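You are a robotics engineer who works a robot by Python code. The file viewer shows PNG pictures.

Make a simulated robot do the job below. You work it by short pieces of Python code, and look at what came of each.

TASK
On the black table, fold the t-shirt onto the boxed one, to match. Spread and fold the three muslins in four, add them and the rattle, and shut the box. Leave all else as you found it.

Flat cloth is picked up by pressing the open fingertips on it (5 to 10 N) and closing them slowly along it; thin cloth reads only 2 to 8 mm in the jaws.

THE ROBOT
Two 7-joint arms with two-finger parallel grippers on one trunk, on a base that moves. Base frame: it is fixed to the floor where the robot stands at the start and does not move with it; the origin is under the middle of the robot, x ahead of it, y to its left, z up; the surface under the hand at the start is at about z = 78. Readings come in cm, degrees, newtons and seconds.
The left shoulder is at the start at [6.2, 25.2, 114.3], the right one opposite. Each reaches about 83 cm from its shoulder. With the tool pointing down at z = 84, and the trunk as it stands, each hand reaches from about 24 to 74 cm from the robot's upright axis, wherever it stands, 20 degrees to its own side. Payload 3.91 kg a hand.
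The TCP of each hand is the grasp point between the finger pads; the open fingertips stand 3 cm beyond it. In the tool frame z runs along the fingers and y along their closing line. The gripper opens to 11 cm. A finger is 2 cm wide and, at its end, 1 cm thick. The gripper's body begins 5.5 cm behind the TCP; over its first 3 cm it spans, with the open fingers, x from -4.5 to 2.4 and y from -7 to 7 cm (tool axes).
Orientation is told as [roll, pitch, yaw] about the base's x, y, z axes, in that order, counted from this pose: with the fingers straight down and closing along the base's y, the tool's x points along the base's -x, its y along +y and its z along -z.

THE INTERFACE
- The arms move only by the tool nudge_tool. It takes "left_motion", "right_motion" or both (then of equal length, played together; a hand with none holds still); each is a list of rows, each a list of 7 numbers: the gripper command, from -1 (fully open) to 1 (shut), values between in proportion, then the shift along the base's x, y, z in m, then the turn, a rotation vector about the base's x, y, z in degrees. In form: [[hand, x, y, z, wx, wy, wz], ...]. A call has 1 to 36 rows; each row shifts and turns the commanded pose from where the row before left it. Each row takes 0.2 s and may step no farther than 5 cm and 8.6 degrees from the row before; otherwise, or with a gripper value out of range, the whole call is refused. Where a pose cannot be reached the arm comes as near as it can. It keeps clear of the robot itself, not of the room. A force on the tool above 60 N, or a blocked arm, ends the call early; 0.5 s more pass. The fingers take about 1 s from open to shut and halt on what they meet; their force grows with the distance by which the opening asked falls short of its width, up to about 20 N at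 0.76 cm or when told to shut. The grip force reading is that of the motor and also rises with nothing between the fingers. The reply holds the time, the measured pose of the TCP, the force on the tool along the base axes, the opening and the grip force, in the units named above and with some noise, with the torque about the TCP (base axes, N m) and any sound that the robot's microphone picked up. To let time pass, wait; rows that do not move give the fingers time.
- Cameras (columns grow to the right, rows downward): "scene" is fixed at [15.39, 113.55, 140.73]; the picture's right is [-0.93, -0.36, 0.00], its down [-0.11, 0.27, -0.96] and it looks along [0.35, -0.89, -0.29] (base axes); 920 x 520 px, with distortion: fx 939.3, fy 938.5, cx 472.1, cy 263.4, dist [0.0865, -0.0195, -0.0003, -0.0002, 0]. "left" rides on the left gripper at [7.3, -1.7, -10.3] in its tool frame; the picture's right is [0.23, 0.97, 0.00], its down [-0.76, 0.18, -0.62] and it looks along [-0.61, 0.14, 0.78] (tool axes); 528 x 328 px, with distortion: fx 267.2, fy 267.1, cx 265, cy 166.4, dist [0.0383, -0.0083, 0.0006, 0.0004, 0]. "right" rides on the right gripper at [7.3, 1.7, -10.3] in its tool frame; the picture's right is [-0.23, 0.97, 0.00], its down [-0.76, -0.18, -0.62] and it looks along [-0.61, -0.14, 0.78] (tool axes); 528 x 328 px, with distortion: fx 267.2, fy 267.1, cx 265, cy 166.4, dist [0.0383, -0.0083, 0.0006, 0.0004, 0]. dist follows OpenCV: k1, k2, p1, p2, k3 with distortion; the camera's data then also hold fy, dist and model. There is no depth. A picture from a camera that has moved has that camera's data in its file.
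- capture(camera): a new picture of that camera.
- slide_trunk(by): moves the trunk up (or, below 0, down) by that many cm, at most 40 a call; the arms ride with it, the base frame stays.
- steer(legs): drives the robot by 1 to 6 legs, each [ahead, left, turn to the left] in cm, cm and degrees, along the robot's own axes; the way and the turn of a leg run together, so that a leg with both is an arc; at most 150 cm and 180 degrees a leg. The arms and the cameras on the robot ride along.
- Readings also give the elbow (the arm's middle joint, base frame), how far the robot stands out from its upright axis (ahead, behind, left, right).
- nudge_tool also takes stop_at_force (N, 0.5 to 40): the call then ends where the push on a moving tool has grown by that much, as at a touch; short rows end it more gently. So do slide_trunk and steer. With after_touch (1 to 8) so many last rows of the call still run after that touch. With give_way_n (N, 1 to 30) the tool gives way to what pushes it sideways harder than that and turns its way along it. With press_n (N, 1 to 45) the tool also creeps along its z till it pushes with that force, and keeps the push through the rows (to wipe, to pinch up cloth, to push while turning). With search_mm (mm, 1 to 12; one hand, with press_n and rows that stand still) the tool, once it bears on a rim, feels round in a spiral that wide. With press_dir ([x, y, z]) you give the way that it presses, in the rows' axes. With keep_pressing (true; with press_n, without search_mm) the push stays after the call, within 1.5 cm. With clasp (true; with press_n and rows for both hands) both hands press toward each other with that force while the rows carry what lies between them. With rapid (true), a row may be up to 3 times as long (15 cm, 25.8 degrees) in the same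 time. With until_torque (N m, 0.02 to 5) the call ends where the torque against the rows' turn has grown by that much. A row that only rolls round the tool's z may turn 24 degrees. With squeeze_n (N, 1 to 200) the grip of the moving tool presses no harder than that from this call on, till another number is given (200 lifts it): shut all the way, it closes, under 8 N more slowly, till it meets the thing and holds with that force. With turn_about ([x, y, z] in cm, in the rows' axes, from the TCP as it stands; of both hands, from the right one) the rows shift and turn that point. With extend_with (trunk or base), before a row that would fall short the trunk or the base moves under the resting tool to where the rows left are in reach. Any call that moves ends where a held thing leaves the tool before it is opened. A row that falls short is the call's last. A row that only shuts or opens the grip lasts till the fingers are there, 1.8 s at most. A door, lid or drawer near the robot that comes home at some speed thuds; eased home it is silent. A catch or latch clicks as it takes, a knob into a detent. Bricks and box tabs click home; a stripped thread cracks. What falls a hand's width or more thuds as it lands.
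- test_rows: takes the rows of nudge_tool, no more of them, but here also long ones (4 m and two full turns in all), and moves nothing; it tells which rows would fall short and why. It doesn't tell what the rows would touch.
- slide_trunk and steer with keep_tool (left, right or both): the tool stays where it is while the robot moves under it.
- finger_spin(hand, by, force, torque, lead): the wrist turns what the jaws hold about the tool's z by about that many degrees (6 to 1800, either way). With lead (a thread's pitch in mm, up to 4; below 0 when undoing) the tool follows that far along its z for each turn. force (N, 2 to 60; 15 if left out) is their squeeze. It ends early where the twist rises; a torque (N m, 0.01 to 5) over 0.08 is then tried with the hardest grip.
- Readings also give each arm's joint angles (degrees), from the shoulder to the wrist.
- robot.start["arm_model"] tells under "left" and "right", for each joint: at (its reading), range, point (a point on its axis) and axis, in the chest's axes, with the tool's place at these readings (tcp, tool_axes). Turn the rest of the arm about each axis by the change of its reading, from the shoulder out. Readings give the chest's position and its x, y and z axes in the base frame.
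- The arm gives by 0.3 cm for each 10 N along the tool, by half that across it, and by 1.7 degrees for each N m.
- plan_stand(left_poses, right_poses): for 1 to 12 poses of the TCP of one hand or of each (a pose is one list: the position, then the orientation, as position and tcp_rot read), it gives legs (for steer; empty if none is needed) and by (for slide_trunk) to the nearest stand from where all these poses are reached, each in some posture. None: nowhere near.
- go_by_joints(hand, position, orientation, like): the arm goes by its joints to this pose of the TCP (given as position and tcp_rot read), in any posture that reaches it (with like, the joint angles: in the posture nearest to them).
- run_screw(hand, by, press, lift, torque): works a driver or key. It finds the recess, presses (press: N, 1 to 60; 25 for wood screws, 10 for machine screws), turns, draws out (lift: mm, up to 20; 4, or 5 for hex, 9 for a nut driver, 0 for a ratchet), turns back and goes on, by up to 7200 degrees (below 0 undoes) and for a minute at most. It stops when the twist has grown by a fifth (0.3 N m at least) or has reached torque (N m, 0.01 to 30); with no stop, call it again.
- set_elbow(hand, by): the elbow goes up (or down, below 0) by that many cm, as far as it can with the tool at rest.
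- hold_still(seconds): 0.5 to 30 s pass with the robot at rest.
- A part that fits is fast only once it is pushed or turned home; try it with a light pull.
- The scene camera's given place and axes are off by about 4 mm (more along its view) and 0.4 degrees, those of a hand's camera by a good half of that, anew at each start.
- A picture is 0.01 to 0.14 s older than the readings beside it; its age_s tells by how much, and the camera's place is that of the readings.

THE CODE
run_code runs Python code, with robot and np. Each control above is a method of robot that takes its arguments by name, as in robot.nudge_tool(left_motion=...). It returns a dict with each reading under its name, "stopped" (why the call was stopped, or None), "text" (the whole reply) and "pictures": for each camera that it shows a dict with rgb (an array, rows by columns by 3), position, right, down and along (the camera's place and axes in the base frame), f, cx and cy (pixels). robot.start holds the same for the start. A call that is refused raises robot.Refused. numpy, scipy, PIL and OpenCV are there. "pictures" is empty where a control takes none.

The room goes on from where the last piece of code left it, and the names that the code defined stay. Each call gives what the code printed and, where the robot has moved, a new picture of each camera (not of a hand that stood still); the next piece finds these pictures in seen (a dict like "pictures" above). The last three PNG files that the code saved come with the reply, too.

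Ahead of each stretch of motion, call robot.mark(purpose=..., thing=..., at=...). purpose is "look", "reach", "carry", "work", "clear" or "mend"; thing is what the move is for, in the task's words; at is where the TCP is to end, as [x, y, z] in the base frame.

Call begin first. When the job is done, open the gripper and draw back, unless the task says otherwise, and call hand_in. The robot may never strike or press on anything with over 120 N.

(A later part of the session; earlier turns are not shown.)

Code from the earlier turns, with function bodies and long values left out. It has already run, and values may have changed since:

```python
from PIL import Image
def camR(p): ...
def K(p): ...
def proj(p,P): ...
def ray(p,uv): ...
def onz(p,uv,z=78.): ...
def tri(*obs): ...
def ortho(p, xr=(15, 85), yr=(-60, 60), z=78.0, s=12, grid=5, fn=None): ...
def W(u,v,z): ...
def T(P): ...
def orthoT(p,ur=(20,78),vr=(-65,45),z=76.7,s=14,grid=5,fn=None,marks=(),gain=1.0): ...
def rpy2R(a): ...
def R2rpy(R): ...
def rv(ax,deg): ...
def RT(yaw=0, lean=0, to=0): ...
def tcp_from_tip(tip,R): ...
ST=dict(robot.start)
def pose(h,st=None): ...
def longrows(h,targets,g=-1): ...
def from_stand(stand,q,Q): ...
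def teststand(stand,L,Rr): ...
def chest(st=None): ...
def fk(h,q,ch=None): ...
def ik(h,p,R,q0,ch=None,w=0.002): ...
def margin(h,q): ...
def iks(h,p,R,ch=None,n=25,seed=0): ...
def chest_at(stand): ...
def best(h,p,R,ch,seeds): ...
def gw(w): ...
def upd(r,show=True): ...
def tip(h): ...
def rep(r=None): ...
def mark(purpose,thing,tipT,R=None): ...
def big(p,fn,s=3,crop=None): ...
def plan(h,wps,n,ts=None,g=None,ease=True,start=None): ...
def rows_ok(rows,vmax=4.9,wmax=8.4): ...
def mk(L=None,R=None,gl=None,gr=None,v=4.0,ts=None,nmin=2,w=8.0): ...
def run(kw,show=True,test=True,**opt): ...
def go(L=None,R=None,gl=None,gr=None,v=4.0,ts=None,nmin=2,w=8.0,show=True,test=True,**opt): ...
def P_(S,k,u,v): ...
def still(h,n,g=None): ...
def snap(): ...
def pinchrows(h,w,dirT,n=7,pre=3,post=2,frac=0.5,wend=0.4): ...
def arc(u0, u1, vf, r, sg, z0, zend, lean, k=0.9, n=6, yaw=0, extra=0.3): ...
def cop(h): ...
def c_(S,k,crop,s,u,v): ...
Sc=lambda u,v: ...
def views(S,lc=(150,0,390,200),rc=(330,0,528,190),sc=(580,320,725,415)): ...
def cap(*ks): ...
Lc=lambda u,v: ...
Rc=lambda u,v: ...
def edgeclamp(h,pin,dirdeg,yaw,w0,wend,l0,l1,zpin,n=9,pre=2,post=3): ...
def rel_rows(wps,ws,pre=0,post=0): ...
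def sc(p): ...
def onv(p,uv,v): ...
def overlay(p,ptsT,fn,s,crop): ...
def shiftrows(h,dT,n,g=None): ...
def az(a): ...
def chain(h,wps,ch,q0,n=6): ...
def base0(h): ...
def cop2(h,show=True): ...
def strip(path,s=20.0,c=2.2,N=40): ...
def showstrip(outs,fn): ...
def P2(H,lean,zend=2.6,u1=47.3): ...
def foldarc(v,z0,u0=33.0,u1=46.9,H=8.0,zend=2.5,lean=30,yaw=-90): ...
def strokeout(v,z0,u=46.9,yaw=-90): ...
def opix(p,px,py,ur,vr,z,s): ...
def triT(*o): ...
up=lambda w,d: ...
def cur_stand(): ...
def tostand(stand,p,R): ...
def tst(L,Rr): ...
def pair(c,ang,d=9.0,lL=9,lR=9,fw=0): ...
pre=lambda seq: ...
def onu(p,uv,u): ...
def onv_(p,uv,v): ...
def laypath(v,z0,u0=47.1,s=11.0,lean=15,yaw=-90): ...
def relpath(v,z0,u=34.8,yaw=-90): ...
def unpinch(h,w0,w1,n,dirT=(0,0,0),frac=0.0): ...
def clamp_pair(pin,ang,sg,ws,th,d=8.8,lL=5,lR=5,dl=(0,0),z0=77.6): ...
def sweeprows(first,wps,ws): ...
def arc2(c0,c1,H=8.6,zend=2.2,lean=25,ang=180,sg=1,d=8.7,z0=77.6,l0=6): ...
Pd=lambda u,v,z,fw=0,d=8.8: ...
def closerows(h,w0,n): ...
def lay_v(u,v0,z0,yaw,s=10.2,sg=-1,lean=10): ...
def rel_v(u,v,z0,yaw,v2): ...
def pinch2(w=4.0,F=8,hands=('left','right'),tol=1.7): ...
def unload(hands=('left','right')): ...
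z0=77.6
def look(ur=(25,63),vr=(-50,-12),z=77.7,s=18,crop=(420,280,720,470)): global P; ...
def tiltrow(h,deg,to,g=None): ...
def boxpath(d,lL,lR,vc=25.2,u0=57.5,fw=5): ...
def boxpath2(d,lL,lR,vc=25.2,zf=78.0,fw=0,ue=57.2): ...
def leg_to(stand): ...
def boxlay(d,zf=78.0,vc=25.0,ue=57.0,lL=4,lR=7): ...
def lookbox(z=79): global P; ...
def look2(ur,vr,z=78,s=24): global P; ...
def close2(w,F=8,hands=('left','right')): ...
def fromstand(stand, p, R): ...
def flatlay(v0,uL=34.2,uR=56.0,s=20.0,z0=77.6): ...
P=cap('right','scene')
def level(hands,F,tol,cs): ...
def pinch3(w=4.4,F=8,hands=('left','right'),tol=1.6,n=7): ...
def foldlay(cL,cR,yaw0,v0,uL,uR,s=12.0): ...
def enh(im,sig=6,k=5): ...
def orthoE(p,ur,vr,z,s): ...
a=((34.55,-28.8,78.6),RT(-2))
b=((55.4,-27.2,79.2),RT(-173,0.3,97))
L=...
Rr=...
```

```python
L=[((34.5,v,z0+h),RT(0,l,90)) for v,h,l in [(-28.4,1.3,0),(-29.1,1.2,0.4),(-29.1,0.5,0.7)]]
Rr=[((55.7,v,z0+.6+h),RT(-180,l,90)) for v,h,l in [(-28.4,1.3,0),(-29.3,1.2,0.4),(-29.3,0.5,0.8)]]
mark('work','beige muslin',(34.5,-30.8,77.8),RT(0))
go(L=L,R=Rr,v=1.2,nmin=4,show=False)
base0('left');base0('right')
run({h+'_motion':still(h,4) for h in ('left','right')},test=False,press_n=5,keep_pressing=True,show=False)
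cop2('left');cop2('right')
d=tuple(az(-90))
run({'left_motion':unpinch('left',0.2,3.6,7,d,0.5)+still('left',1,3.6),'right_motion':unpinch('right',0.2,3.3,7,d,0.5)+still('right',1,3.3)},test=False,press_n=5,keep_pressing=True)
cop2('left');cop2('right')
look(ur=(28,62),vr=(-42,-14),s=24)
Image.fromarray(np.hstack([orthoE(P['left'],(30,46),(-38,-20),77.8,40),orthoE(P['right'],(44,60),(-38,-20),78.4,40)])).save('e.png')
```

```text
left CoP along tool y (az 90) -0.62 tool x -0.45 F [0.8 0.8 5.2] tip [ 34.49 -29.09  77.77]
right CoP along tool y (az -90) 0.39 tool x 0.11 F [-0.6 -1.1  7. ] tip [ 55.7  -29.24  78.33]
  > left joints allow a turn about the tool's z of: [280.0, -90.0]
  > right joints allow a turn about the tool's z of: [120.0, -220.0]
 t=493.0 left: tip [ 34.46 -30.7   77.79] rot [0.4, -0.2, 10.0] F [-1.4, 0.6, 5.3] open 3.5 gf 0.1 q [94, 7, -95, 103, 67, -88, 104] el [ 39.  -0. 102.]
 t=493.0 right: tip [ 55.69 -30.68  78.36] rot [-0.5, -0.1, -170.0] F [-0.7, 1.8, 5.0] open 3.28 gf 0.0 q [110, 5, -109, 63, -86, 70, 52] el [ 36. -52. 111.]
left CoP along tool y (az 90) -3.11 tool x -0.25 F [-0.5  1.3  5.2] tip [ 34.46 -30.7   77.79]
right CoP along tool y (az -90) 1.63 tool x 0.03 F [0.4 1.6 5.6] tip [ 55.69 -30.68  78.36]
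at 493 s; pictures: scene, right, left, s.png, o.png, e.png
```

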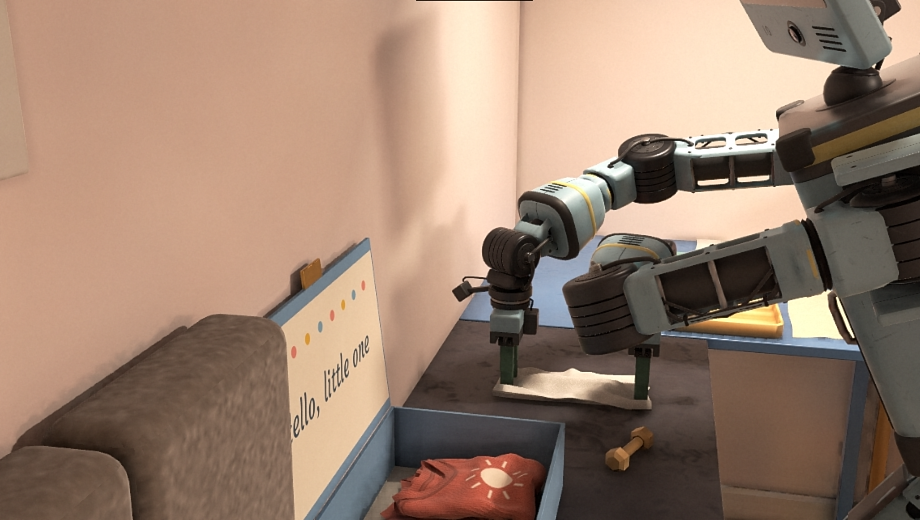

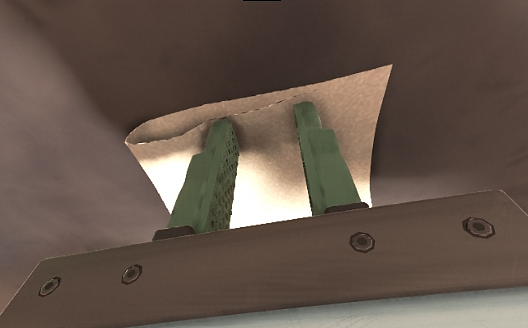

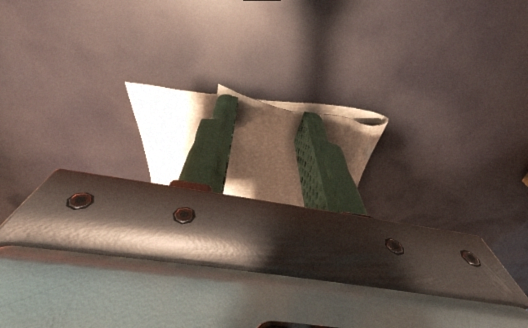

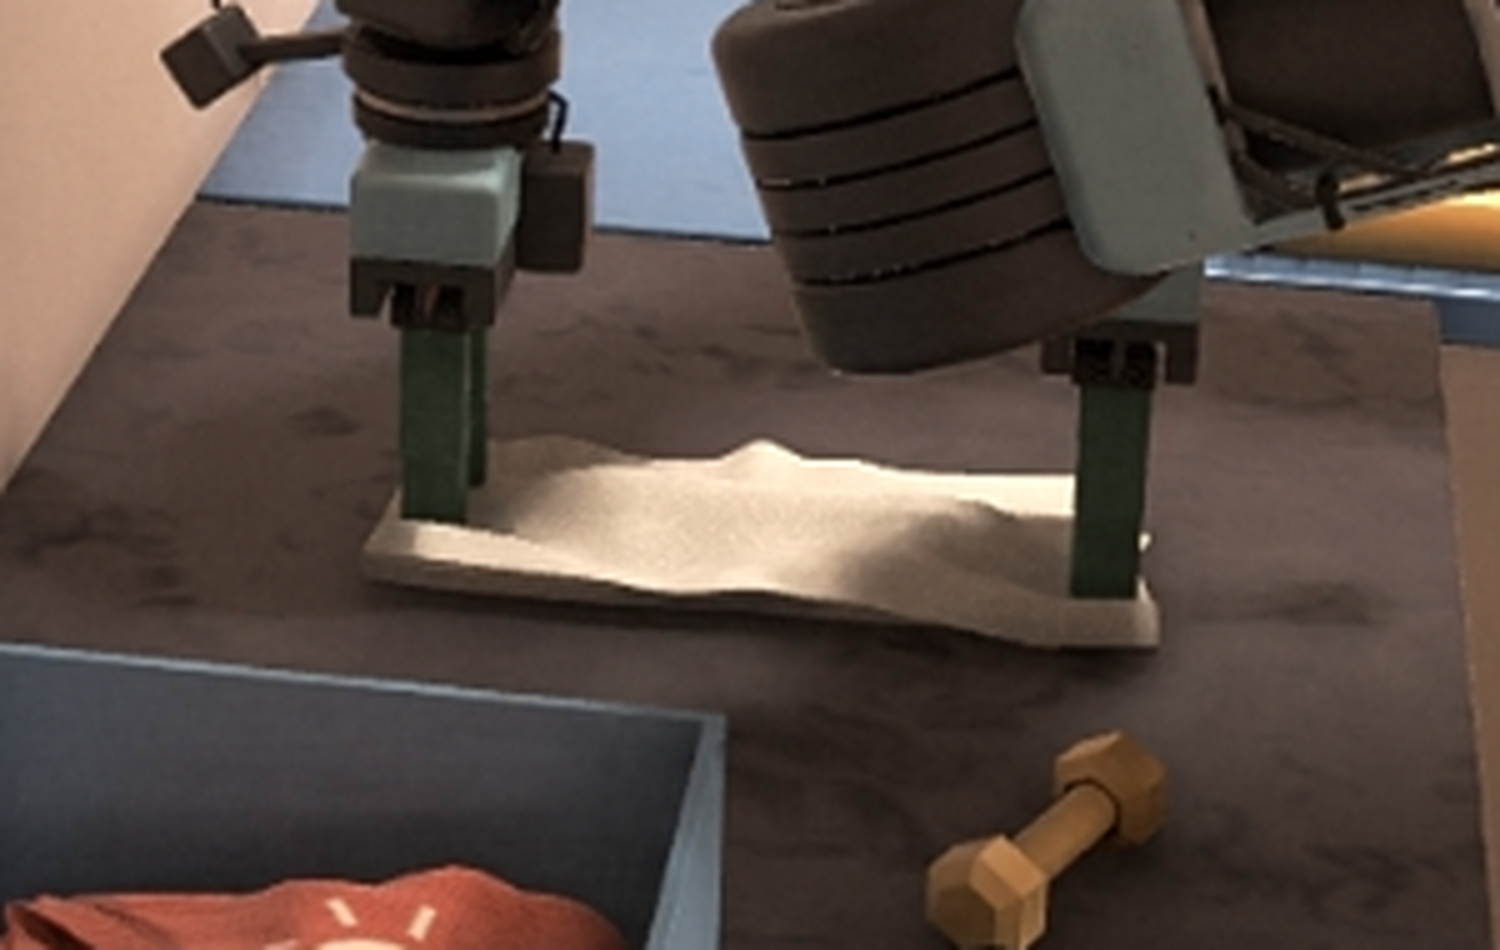

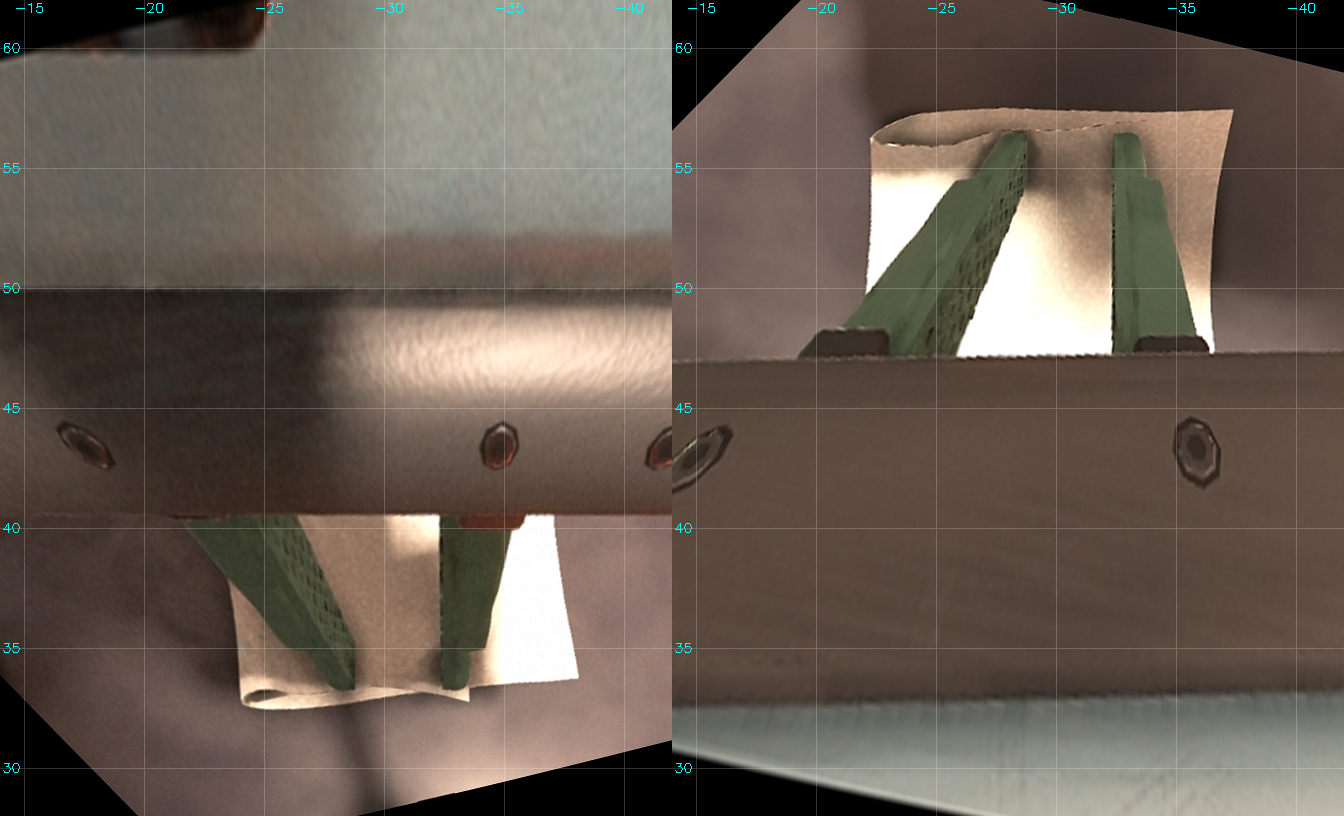

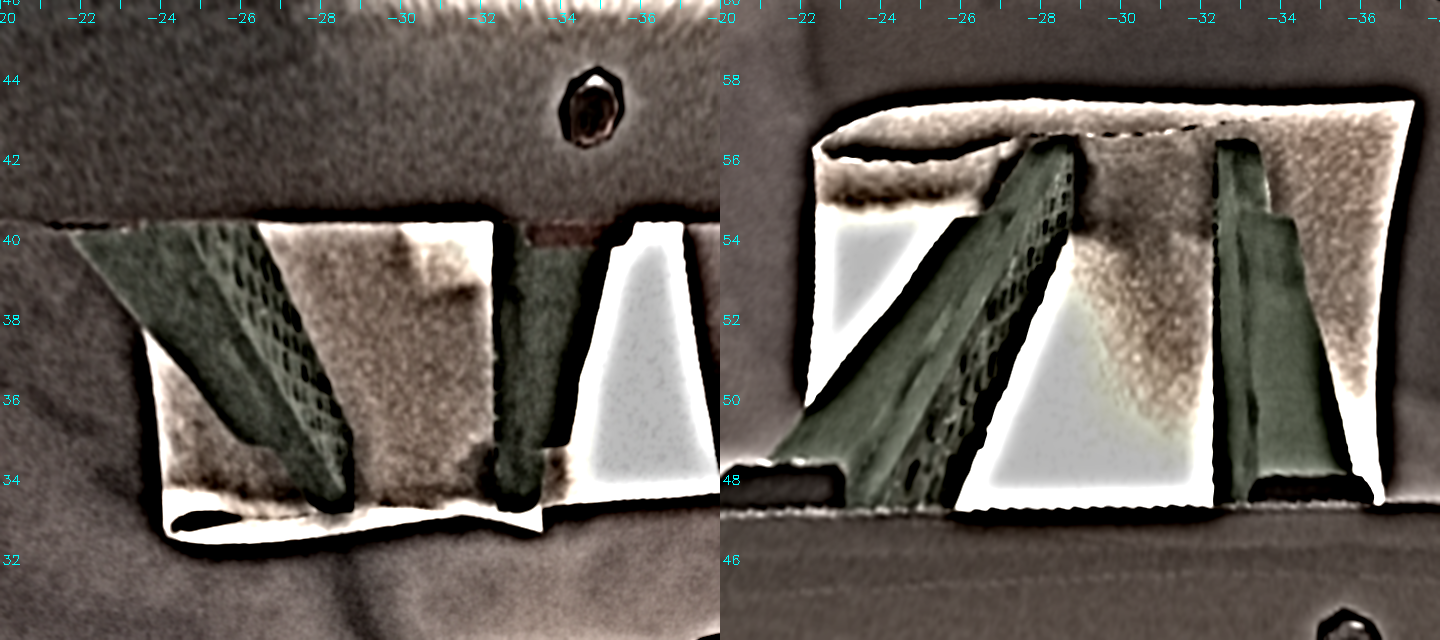

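```python
mark('mend','beige muslin',(34.5,-32.1,77.8),RT(0))
run({'left_motion':tiltrow('left',-0.4,90)+still('left',1),'right_motion':tiltrow('right',-0.2,90)+still('right',1)},test=False,press_n=6,keep_pressing=True,show=False)
cop2('left');cop2('right')
d=tuple(az(90))
run({'left_motion':unpinch('left',3.6,0.75,6,d,0.5)+still('left',1,0.75),'right_motion':unpinch('right',3.3,1.2,6,d,0.5)+still('right',1,1.2)},test=False,press_n=6,keep_pressing=True)
cop2('left');cop2('right')
look(ur=(28,62),vr=(-42,-14),s=24)
```

```text
left CoP along tool y (az 90) -3.05 tool x -0.51 F [-0.1  1.5  5. ] tip [ 34.46 -30.7   77.79]
right CoP along tool y (az -90) 1.99 tool x 0.17 F [-0.3  1.6  5.5] tip [ 55.72 -30.74  78.36]
  > left joints allow a turn about the tool's z of: [280.0, -90.0]
  > right joints allow a turn about the tool's z of: [120.0, -220.0]
 t=495.4 left: tip [ 34.49 -32.09  77.79] rot [0.2, -0.3, 10.1] F [-0.9, 1.7, 7.8] open 1.09 gf 7.8 q [94, 5, -95, 101, 67, -88, 103] el [ 39.  -2. 102.]
 t=495.4 right: tip [ 55.67 -31.78  78.35] rot [-0.5, 0.2, -170.0] F [-0.4, 1.7, 4.7] open 1.16 gf 0.0 q [110, 6, -109, 64, -86, 70, 52] el [ 36. -53. 111.]
left CoP along tool y (az 90) -0.8 tool x -0.05 F [0.2 2.3 7.7] tip [ 34.49 -32.09  77.79]
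right CoP along tool y (az -90) 1.45 tool x -0.11 F [0.7 1.4 5.3] tip [ 55.67 -31.78  78.35]
at 495 s; pictures: scene, right, left, s.png, o.png
```

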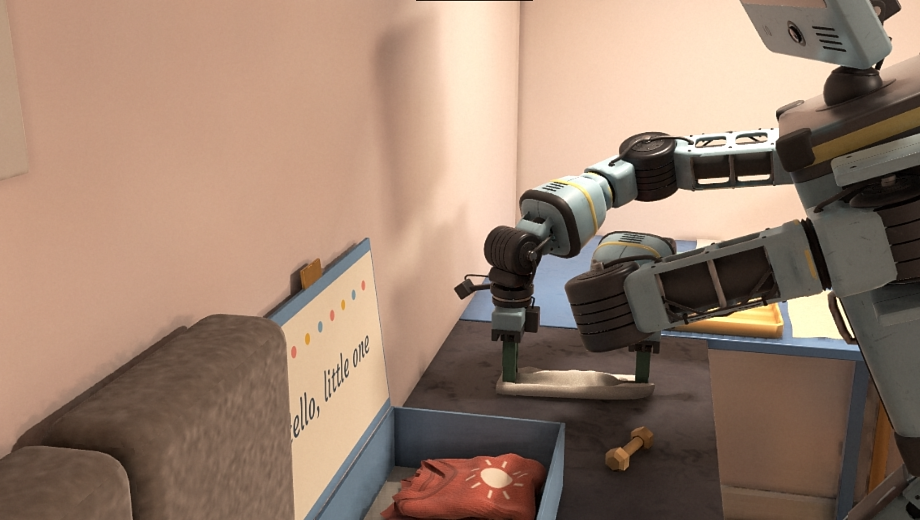

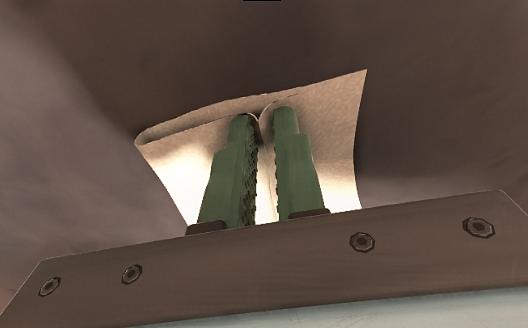

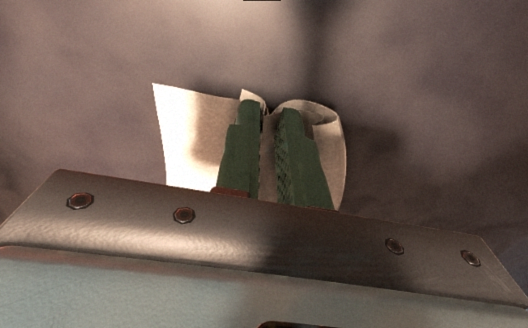

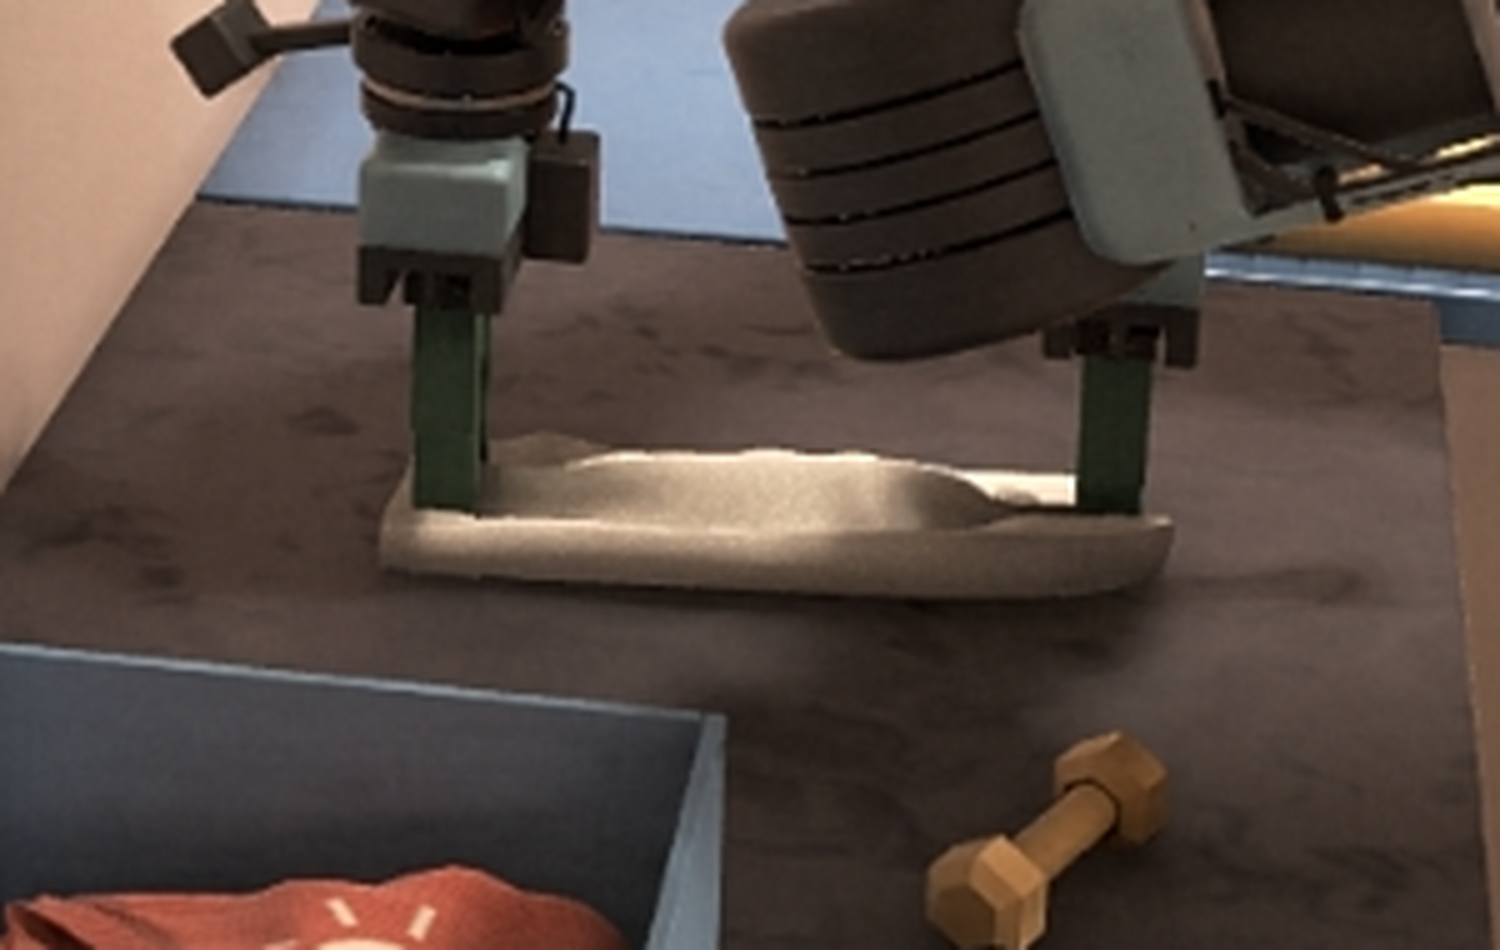

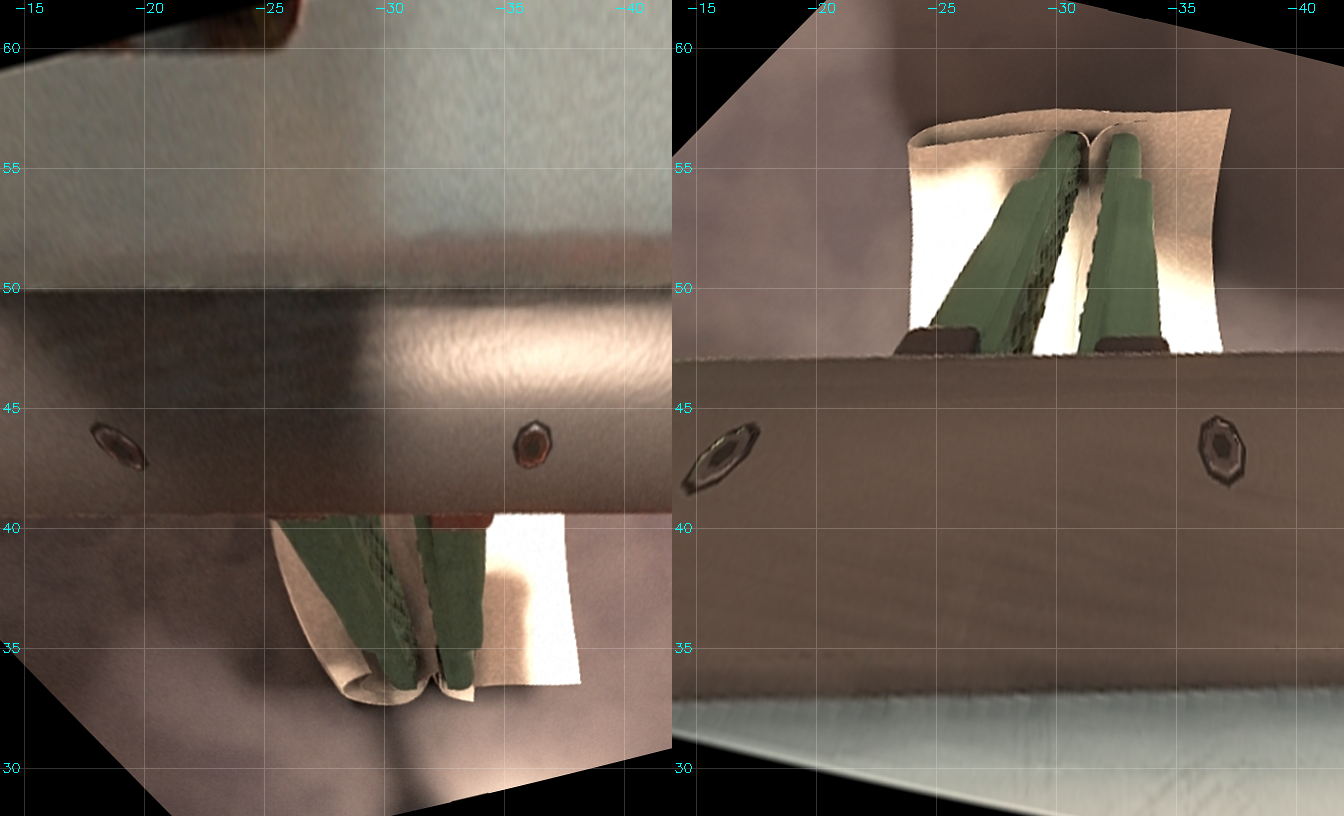

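```python
mark('mend','beige muslin',(34.8,-35.2,81),RT(0))
d=tuple(az(90))
run({'left_motion':unpinch('left',1.0,4.0,5,d,0.5)+still('left',1,4.0),'right_motion':[[gw(0.6),0,0,0,0,0,0]]+[[1.,0,0,0,0,0,0] for _ in range(3)]+[[1.,0,0,0.002,0,0,0],[1.,0,0,0.002,0,0,0]]},test=False,show=False)
print(ST['right_opening'],ST['right_gripper_force'])
tl,tr=tip('left'),tip('right')
L=[((tl[0],tl[1],80.0),RT(0)),((34.6,-32.5,81.3),RT(2)),((34.7,-34,81.5),RT(3)),((34.8,-35.2,81.5),RT(4))]
Rr=[((tr[0],tr[1]+0.8,79.6),RT(-180)),((55.7,-29.0,79.5),RT(-180)),((55.8,-29.3,82.3),RT(-180)),((56.1,-34.3,82.1),RT(-183))]
go(L=L,R=Rr,gl=4.0,gr=[(0,0),(0.36,0),(0.46,2.5),(0.6,4),(1,4)],ts=[0.15,0.42,0.72,1],nmin=13,v=3,show=False)
look(ur=(28,62),vr=(-42,-14),s=24)
Image.fromarray(np.hstack([orthoE(P['left'],(30,46),(-40,-22),77.8,40),orthoE(P['right'],(44,60),(-40,-22),78.4,40)])).save('e.png')
```

```text
0.2 19.6
at 500 s; pictures: scene, right, left, s.png, o.png, e.png
```

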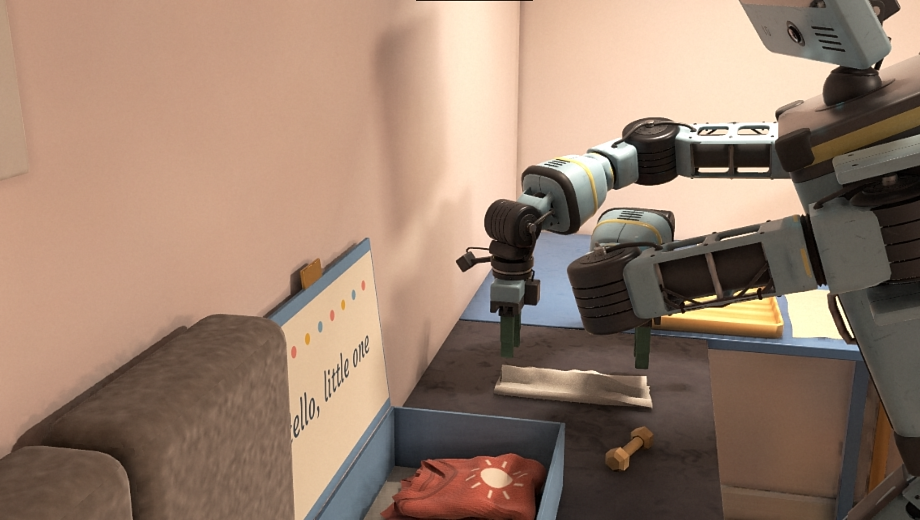

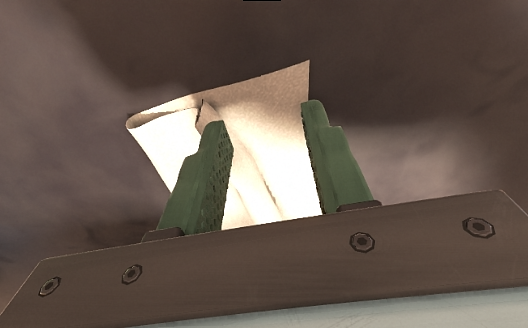

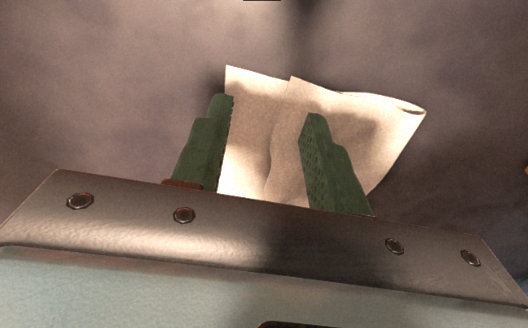

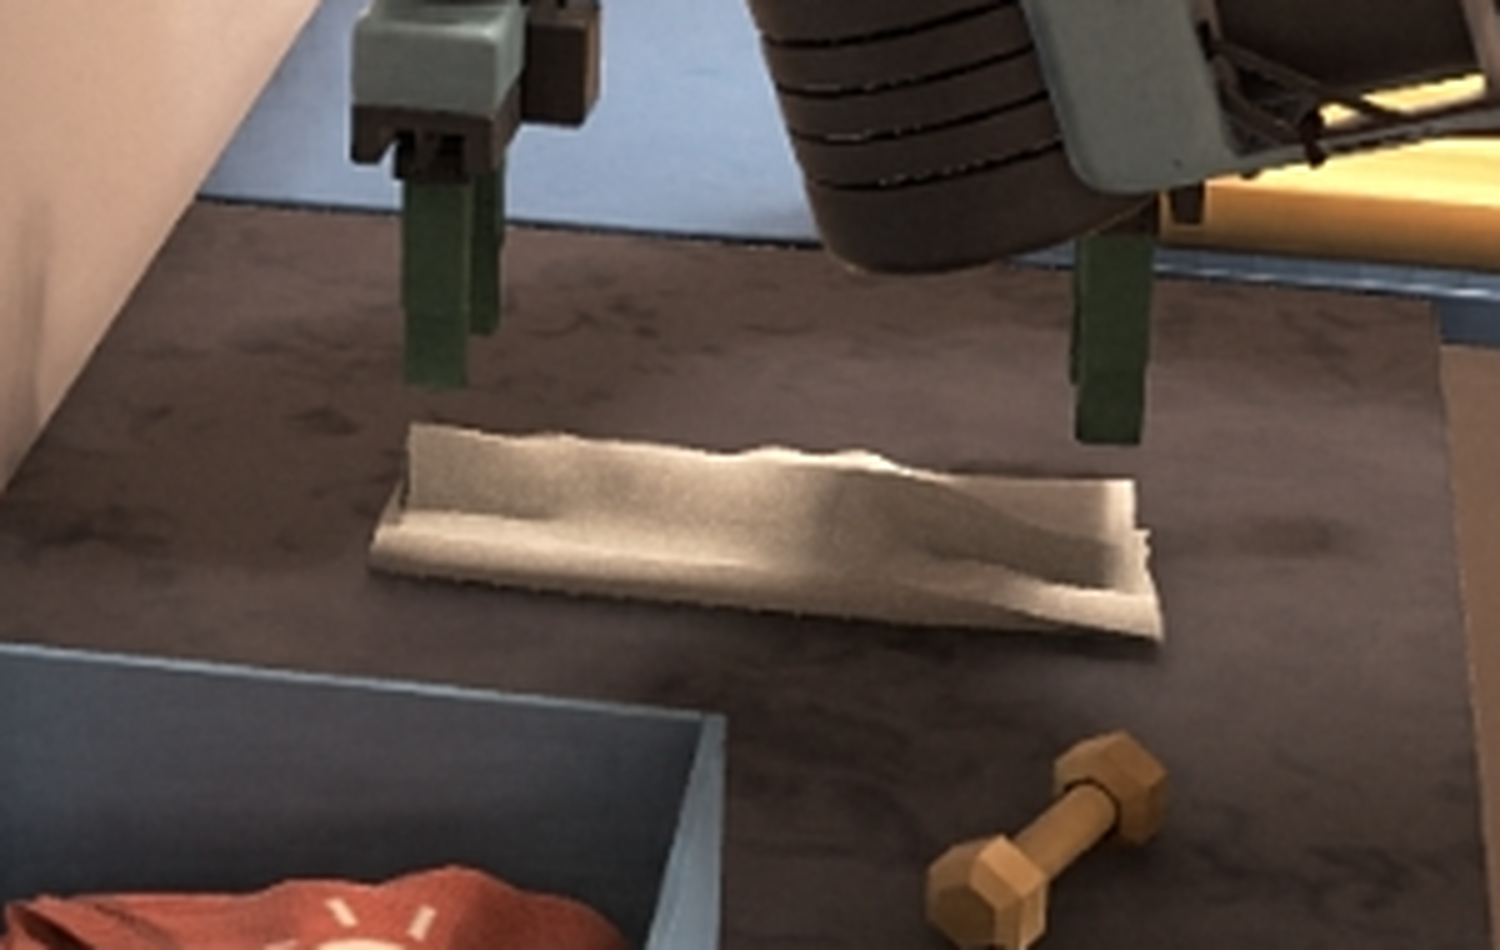

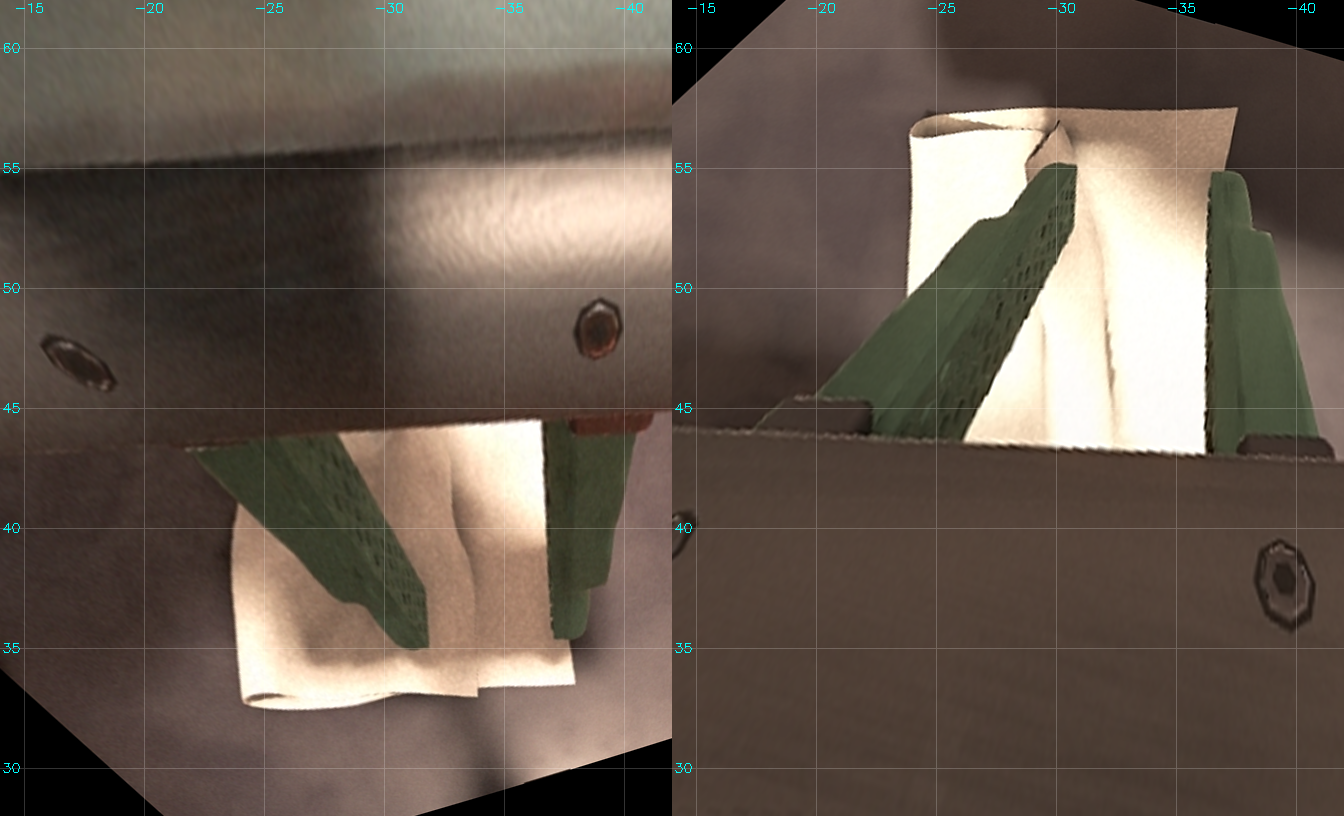

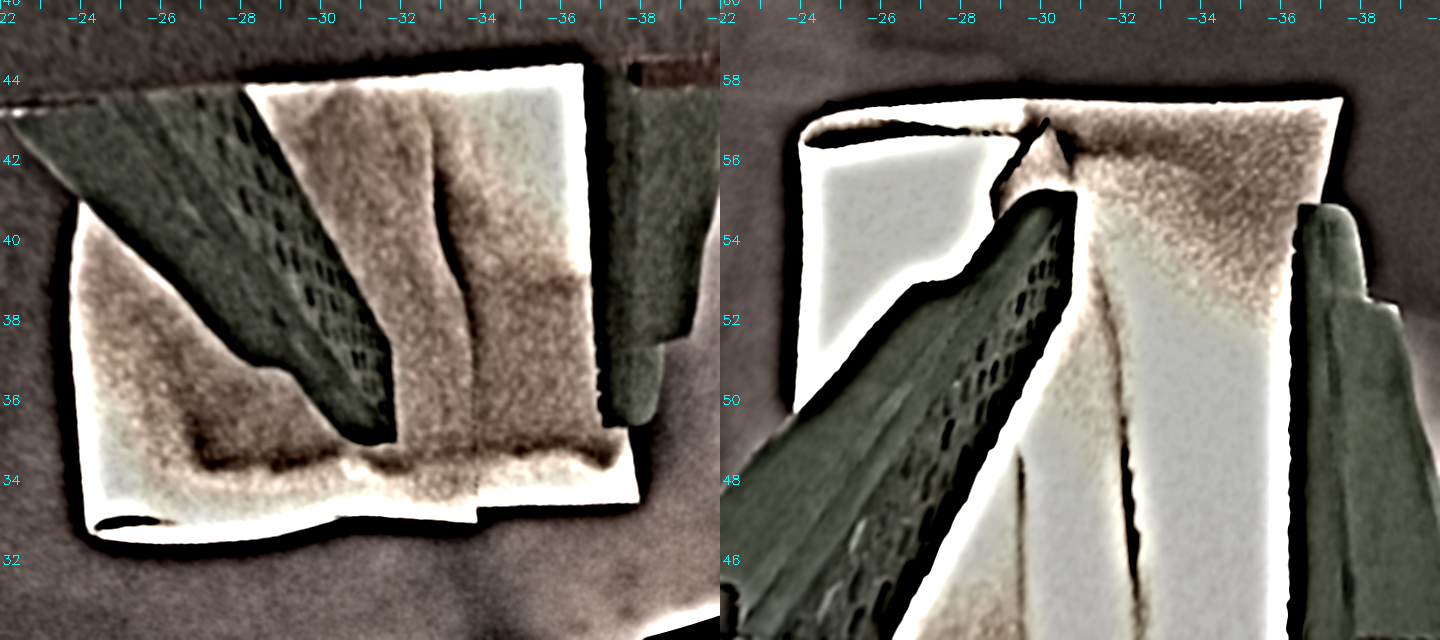

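```python
S=sc(P['scene']); big(P['scene'],'s.png',9,(485,350,665,420))
cl=np.array([(33,-33.9),(36,-33.8),(38,-33.75),(39.5,-33.4),(41,-33.0),(43,-32.85),(46,-32.8)]); cr=np.array([(42,-32.6),(45,-32.4),(48,-32.15),(51,-31.9),(53,-31.4),(55,-30.8),(57,-30.2),(58,-29.9)])
def hit(px,cam,curve,zz):
    C=T(P[cam]['position']); best=None
    for v in np.arange(-38,-26,0.05):
        X=onv_(S,px,v); X2=X+[0,0,zz-77.8]; Q=C+(X2-C)*(C[2]-zz)/(C[2]-X2[2]); e=abs(Q[1]-np.interp(Q[0],curve[:,0],curve[:,1]))
        if best is None or e<best[0]: best=(e,X.round(2),Q.round(1))
    return best[1:]
for x,y in [(412,424),(480,432),(560,437),(700,453),(770,455),(860,455),(910,470),(960,492),(1000,512),(1040,535),(1148,532)]:
    px=(420+x/5,280+y/5); print((x,y),hit(px,'left',cl,77.8),hit(px,'right',cr,78.4))
big(P['left'],'l.png',5,(200,50,440,215))
```

```text
(412, 424) (array([ 57.25, -33.25,  79.51]), array([ 60.6, -32.8,  77.8])) (array([ 56.96, -31.4 ,  80.3 ]), array([ 55.9, -30.5,  78.4]))
(480, 432) (array([ 54.97, -33.25,  79.41]), array([ 57.9, -32.8,  77.8])) (array([ 54.78, -31.9 ,  79.99]), array([ 53.5, -31.2,  78.4]))
(560, 437) (array([ 52.32, -33.25,  79.46]), array([ 55. , -32.8,  77.8])) (array([ 52.22, -32.45,  79.8 ]), array([ 50.8, -31.9,  78.4]))
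(700, 453) (array([ 47.7 , -33.2 ,  79.31]), array([ 49.7, -32.8,  77.8])) (array([ 47.66, -32.75,  79.5 ]), array([ 45.9, -32.3,  78.4]))
(770, 455) (array([ 45.43, -33.25,  79.41]), array([ 47.3, -32.8,  77.8])) (array([ 45.41, -32.9 ,  79.57]), array([ 43.4, -32.5,  78.4]))
(860, 455) (array([ 42.53, -33.3 ,  79.65]), array([ 44.4, -32.8,  77.8])) (array([ 42.52, -33.05,  79.75]), array([ 39.9, -32.6,  78.4]))
(910, 470) (array([ 40.91, -33.3 ,  79.26]), array([ 42.2, -32.9,  77.8])) (array([ 40.9 , -32.95,  79.41]), array([ 38.6, -32.6,  78.4]))
(960, 492) (array([ 39.29, -33.5 ,  78.55]), array([ 39.8, -33.3,  77.8])) (array([ 39.27, -32.85,  78.83]), array([ 37.7, -32.6,  78.4]))
(1000, 512) (array([ 37.99, -33.75,  77.85]), array([ 38. , -33.7,  77.8])) (array([ 37.97, -32.7 ,  78.31]), array([ 37.2, -32.6,  78.4]))
(1040, 535) (array([ 36.68, -33.65,  77.2 ]), array([ 36.4, -33.8,  77.8])) (array([ 36.67, -32.55,  77.69]), array([ 36.8, -32.6,  78.4]))
(1148, 532) (array([ 33.28, -33.85,  77.54]), array([ 33.2, -33.9,  77.8])) (array([ 33.3 , -32.65,  78.07]), array([ 32.8, -32.6,  78.4]))
at 500 s; pictures: s.png, l.png
```

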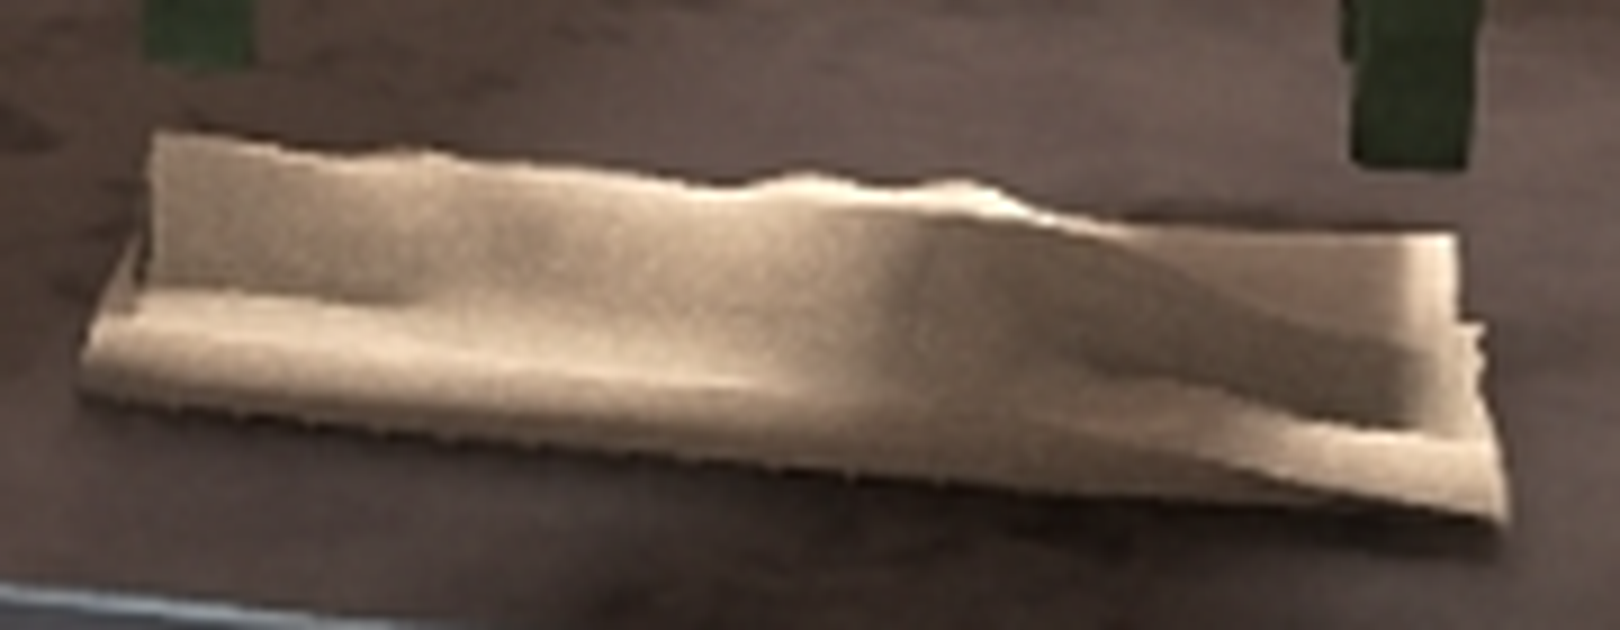

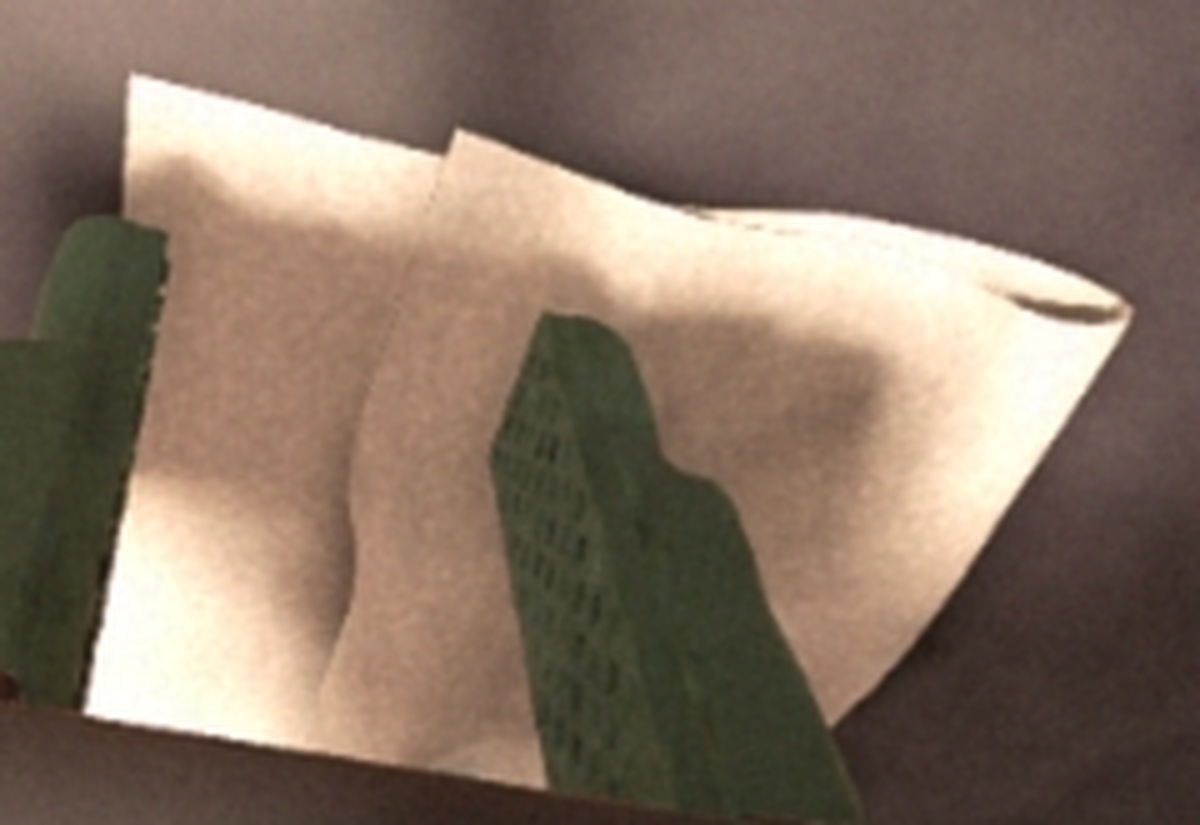

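```python
a=((39.5,-33.0,78.25),RT(4,8,94)); b=((55.4,-31.7,78.9),RT(-173,8,97))
mark('mend','beige muslin',(39.4,-31.4,78.0),a[1])
go(L=[up(a,3.0),a],R=[up(b,3.0),b],gl=3.4,gr=3.4,v=2.5,show=False)
def sweep(h,w,dT,n=6):
    d=W(*dT)/100/n
    return [[gw(w*(1-i/n))]+[float(x) for x in d]+[0,0,0] for i in range(1,n+1)]+[[1.,0,0,0,0,0,0] for _ in range(2)]
run({'left_motion':sweep('left',3.4,(-0.11,1.6,-0.22)),'right_motion':sweep('right',3.4,(-0.2,1.6,-0.2))},test=False)
look(ur=(28,62),vr=(-42,-14),s=24)
a_=Image.fromarray(P['left']['rgb']).crop((130,50,400,200)).resize((1080,600),Image.LANCZOS); b_=Image.fromarray(P['right']['rgb']).crop((130,50,400,200)).resize((1080,600),Image.LANCZOS)
Image.fromarray(np.vstack([a_,b_])).save('e.png')
```

```text
> left joints allow a turn about the tool's z of: [270.0, -80.0]
  > right joints allow a turn about the tool's z of: [130.0, -210.0]
 t=503.0 left: tip [ 39.46 -31.48  77.98] rot [7.8, 0.1, 14.2] F [-0.5, -1.0, 2.5] open 0.2 gf 20.4 q [96, 2, -94, 88, 72, -93, 98] el [ 39.  -4. 103.]
 t=503.0 right: tip [ 55.19 -30.09  78.74] rot [-8.1, -0.4, -163.1] F [-0.4, 0.1, 0.8] open 0.24 gf 20.2 q [108, 9, -104, 66, -84, 68, 43] el [ 35. -54. 110.]
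at 503 s; pictures: scene, right, left, s.png, o.png, e.png
```

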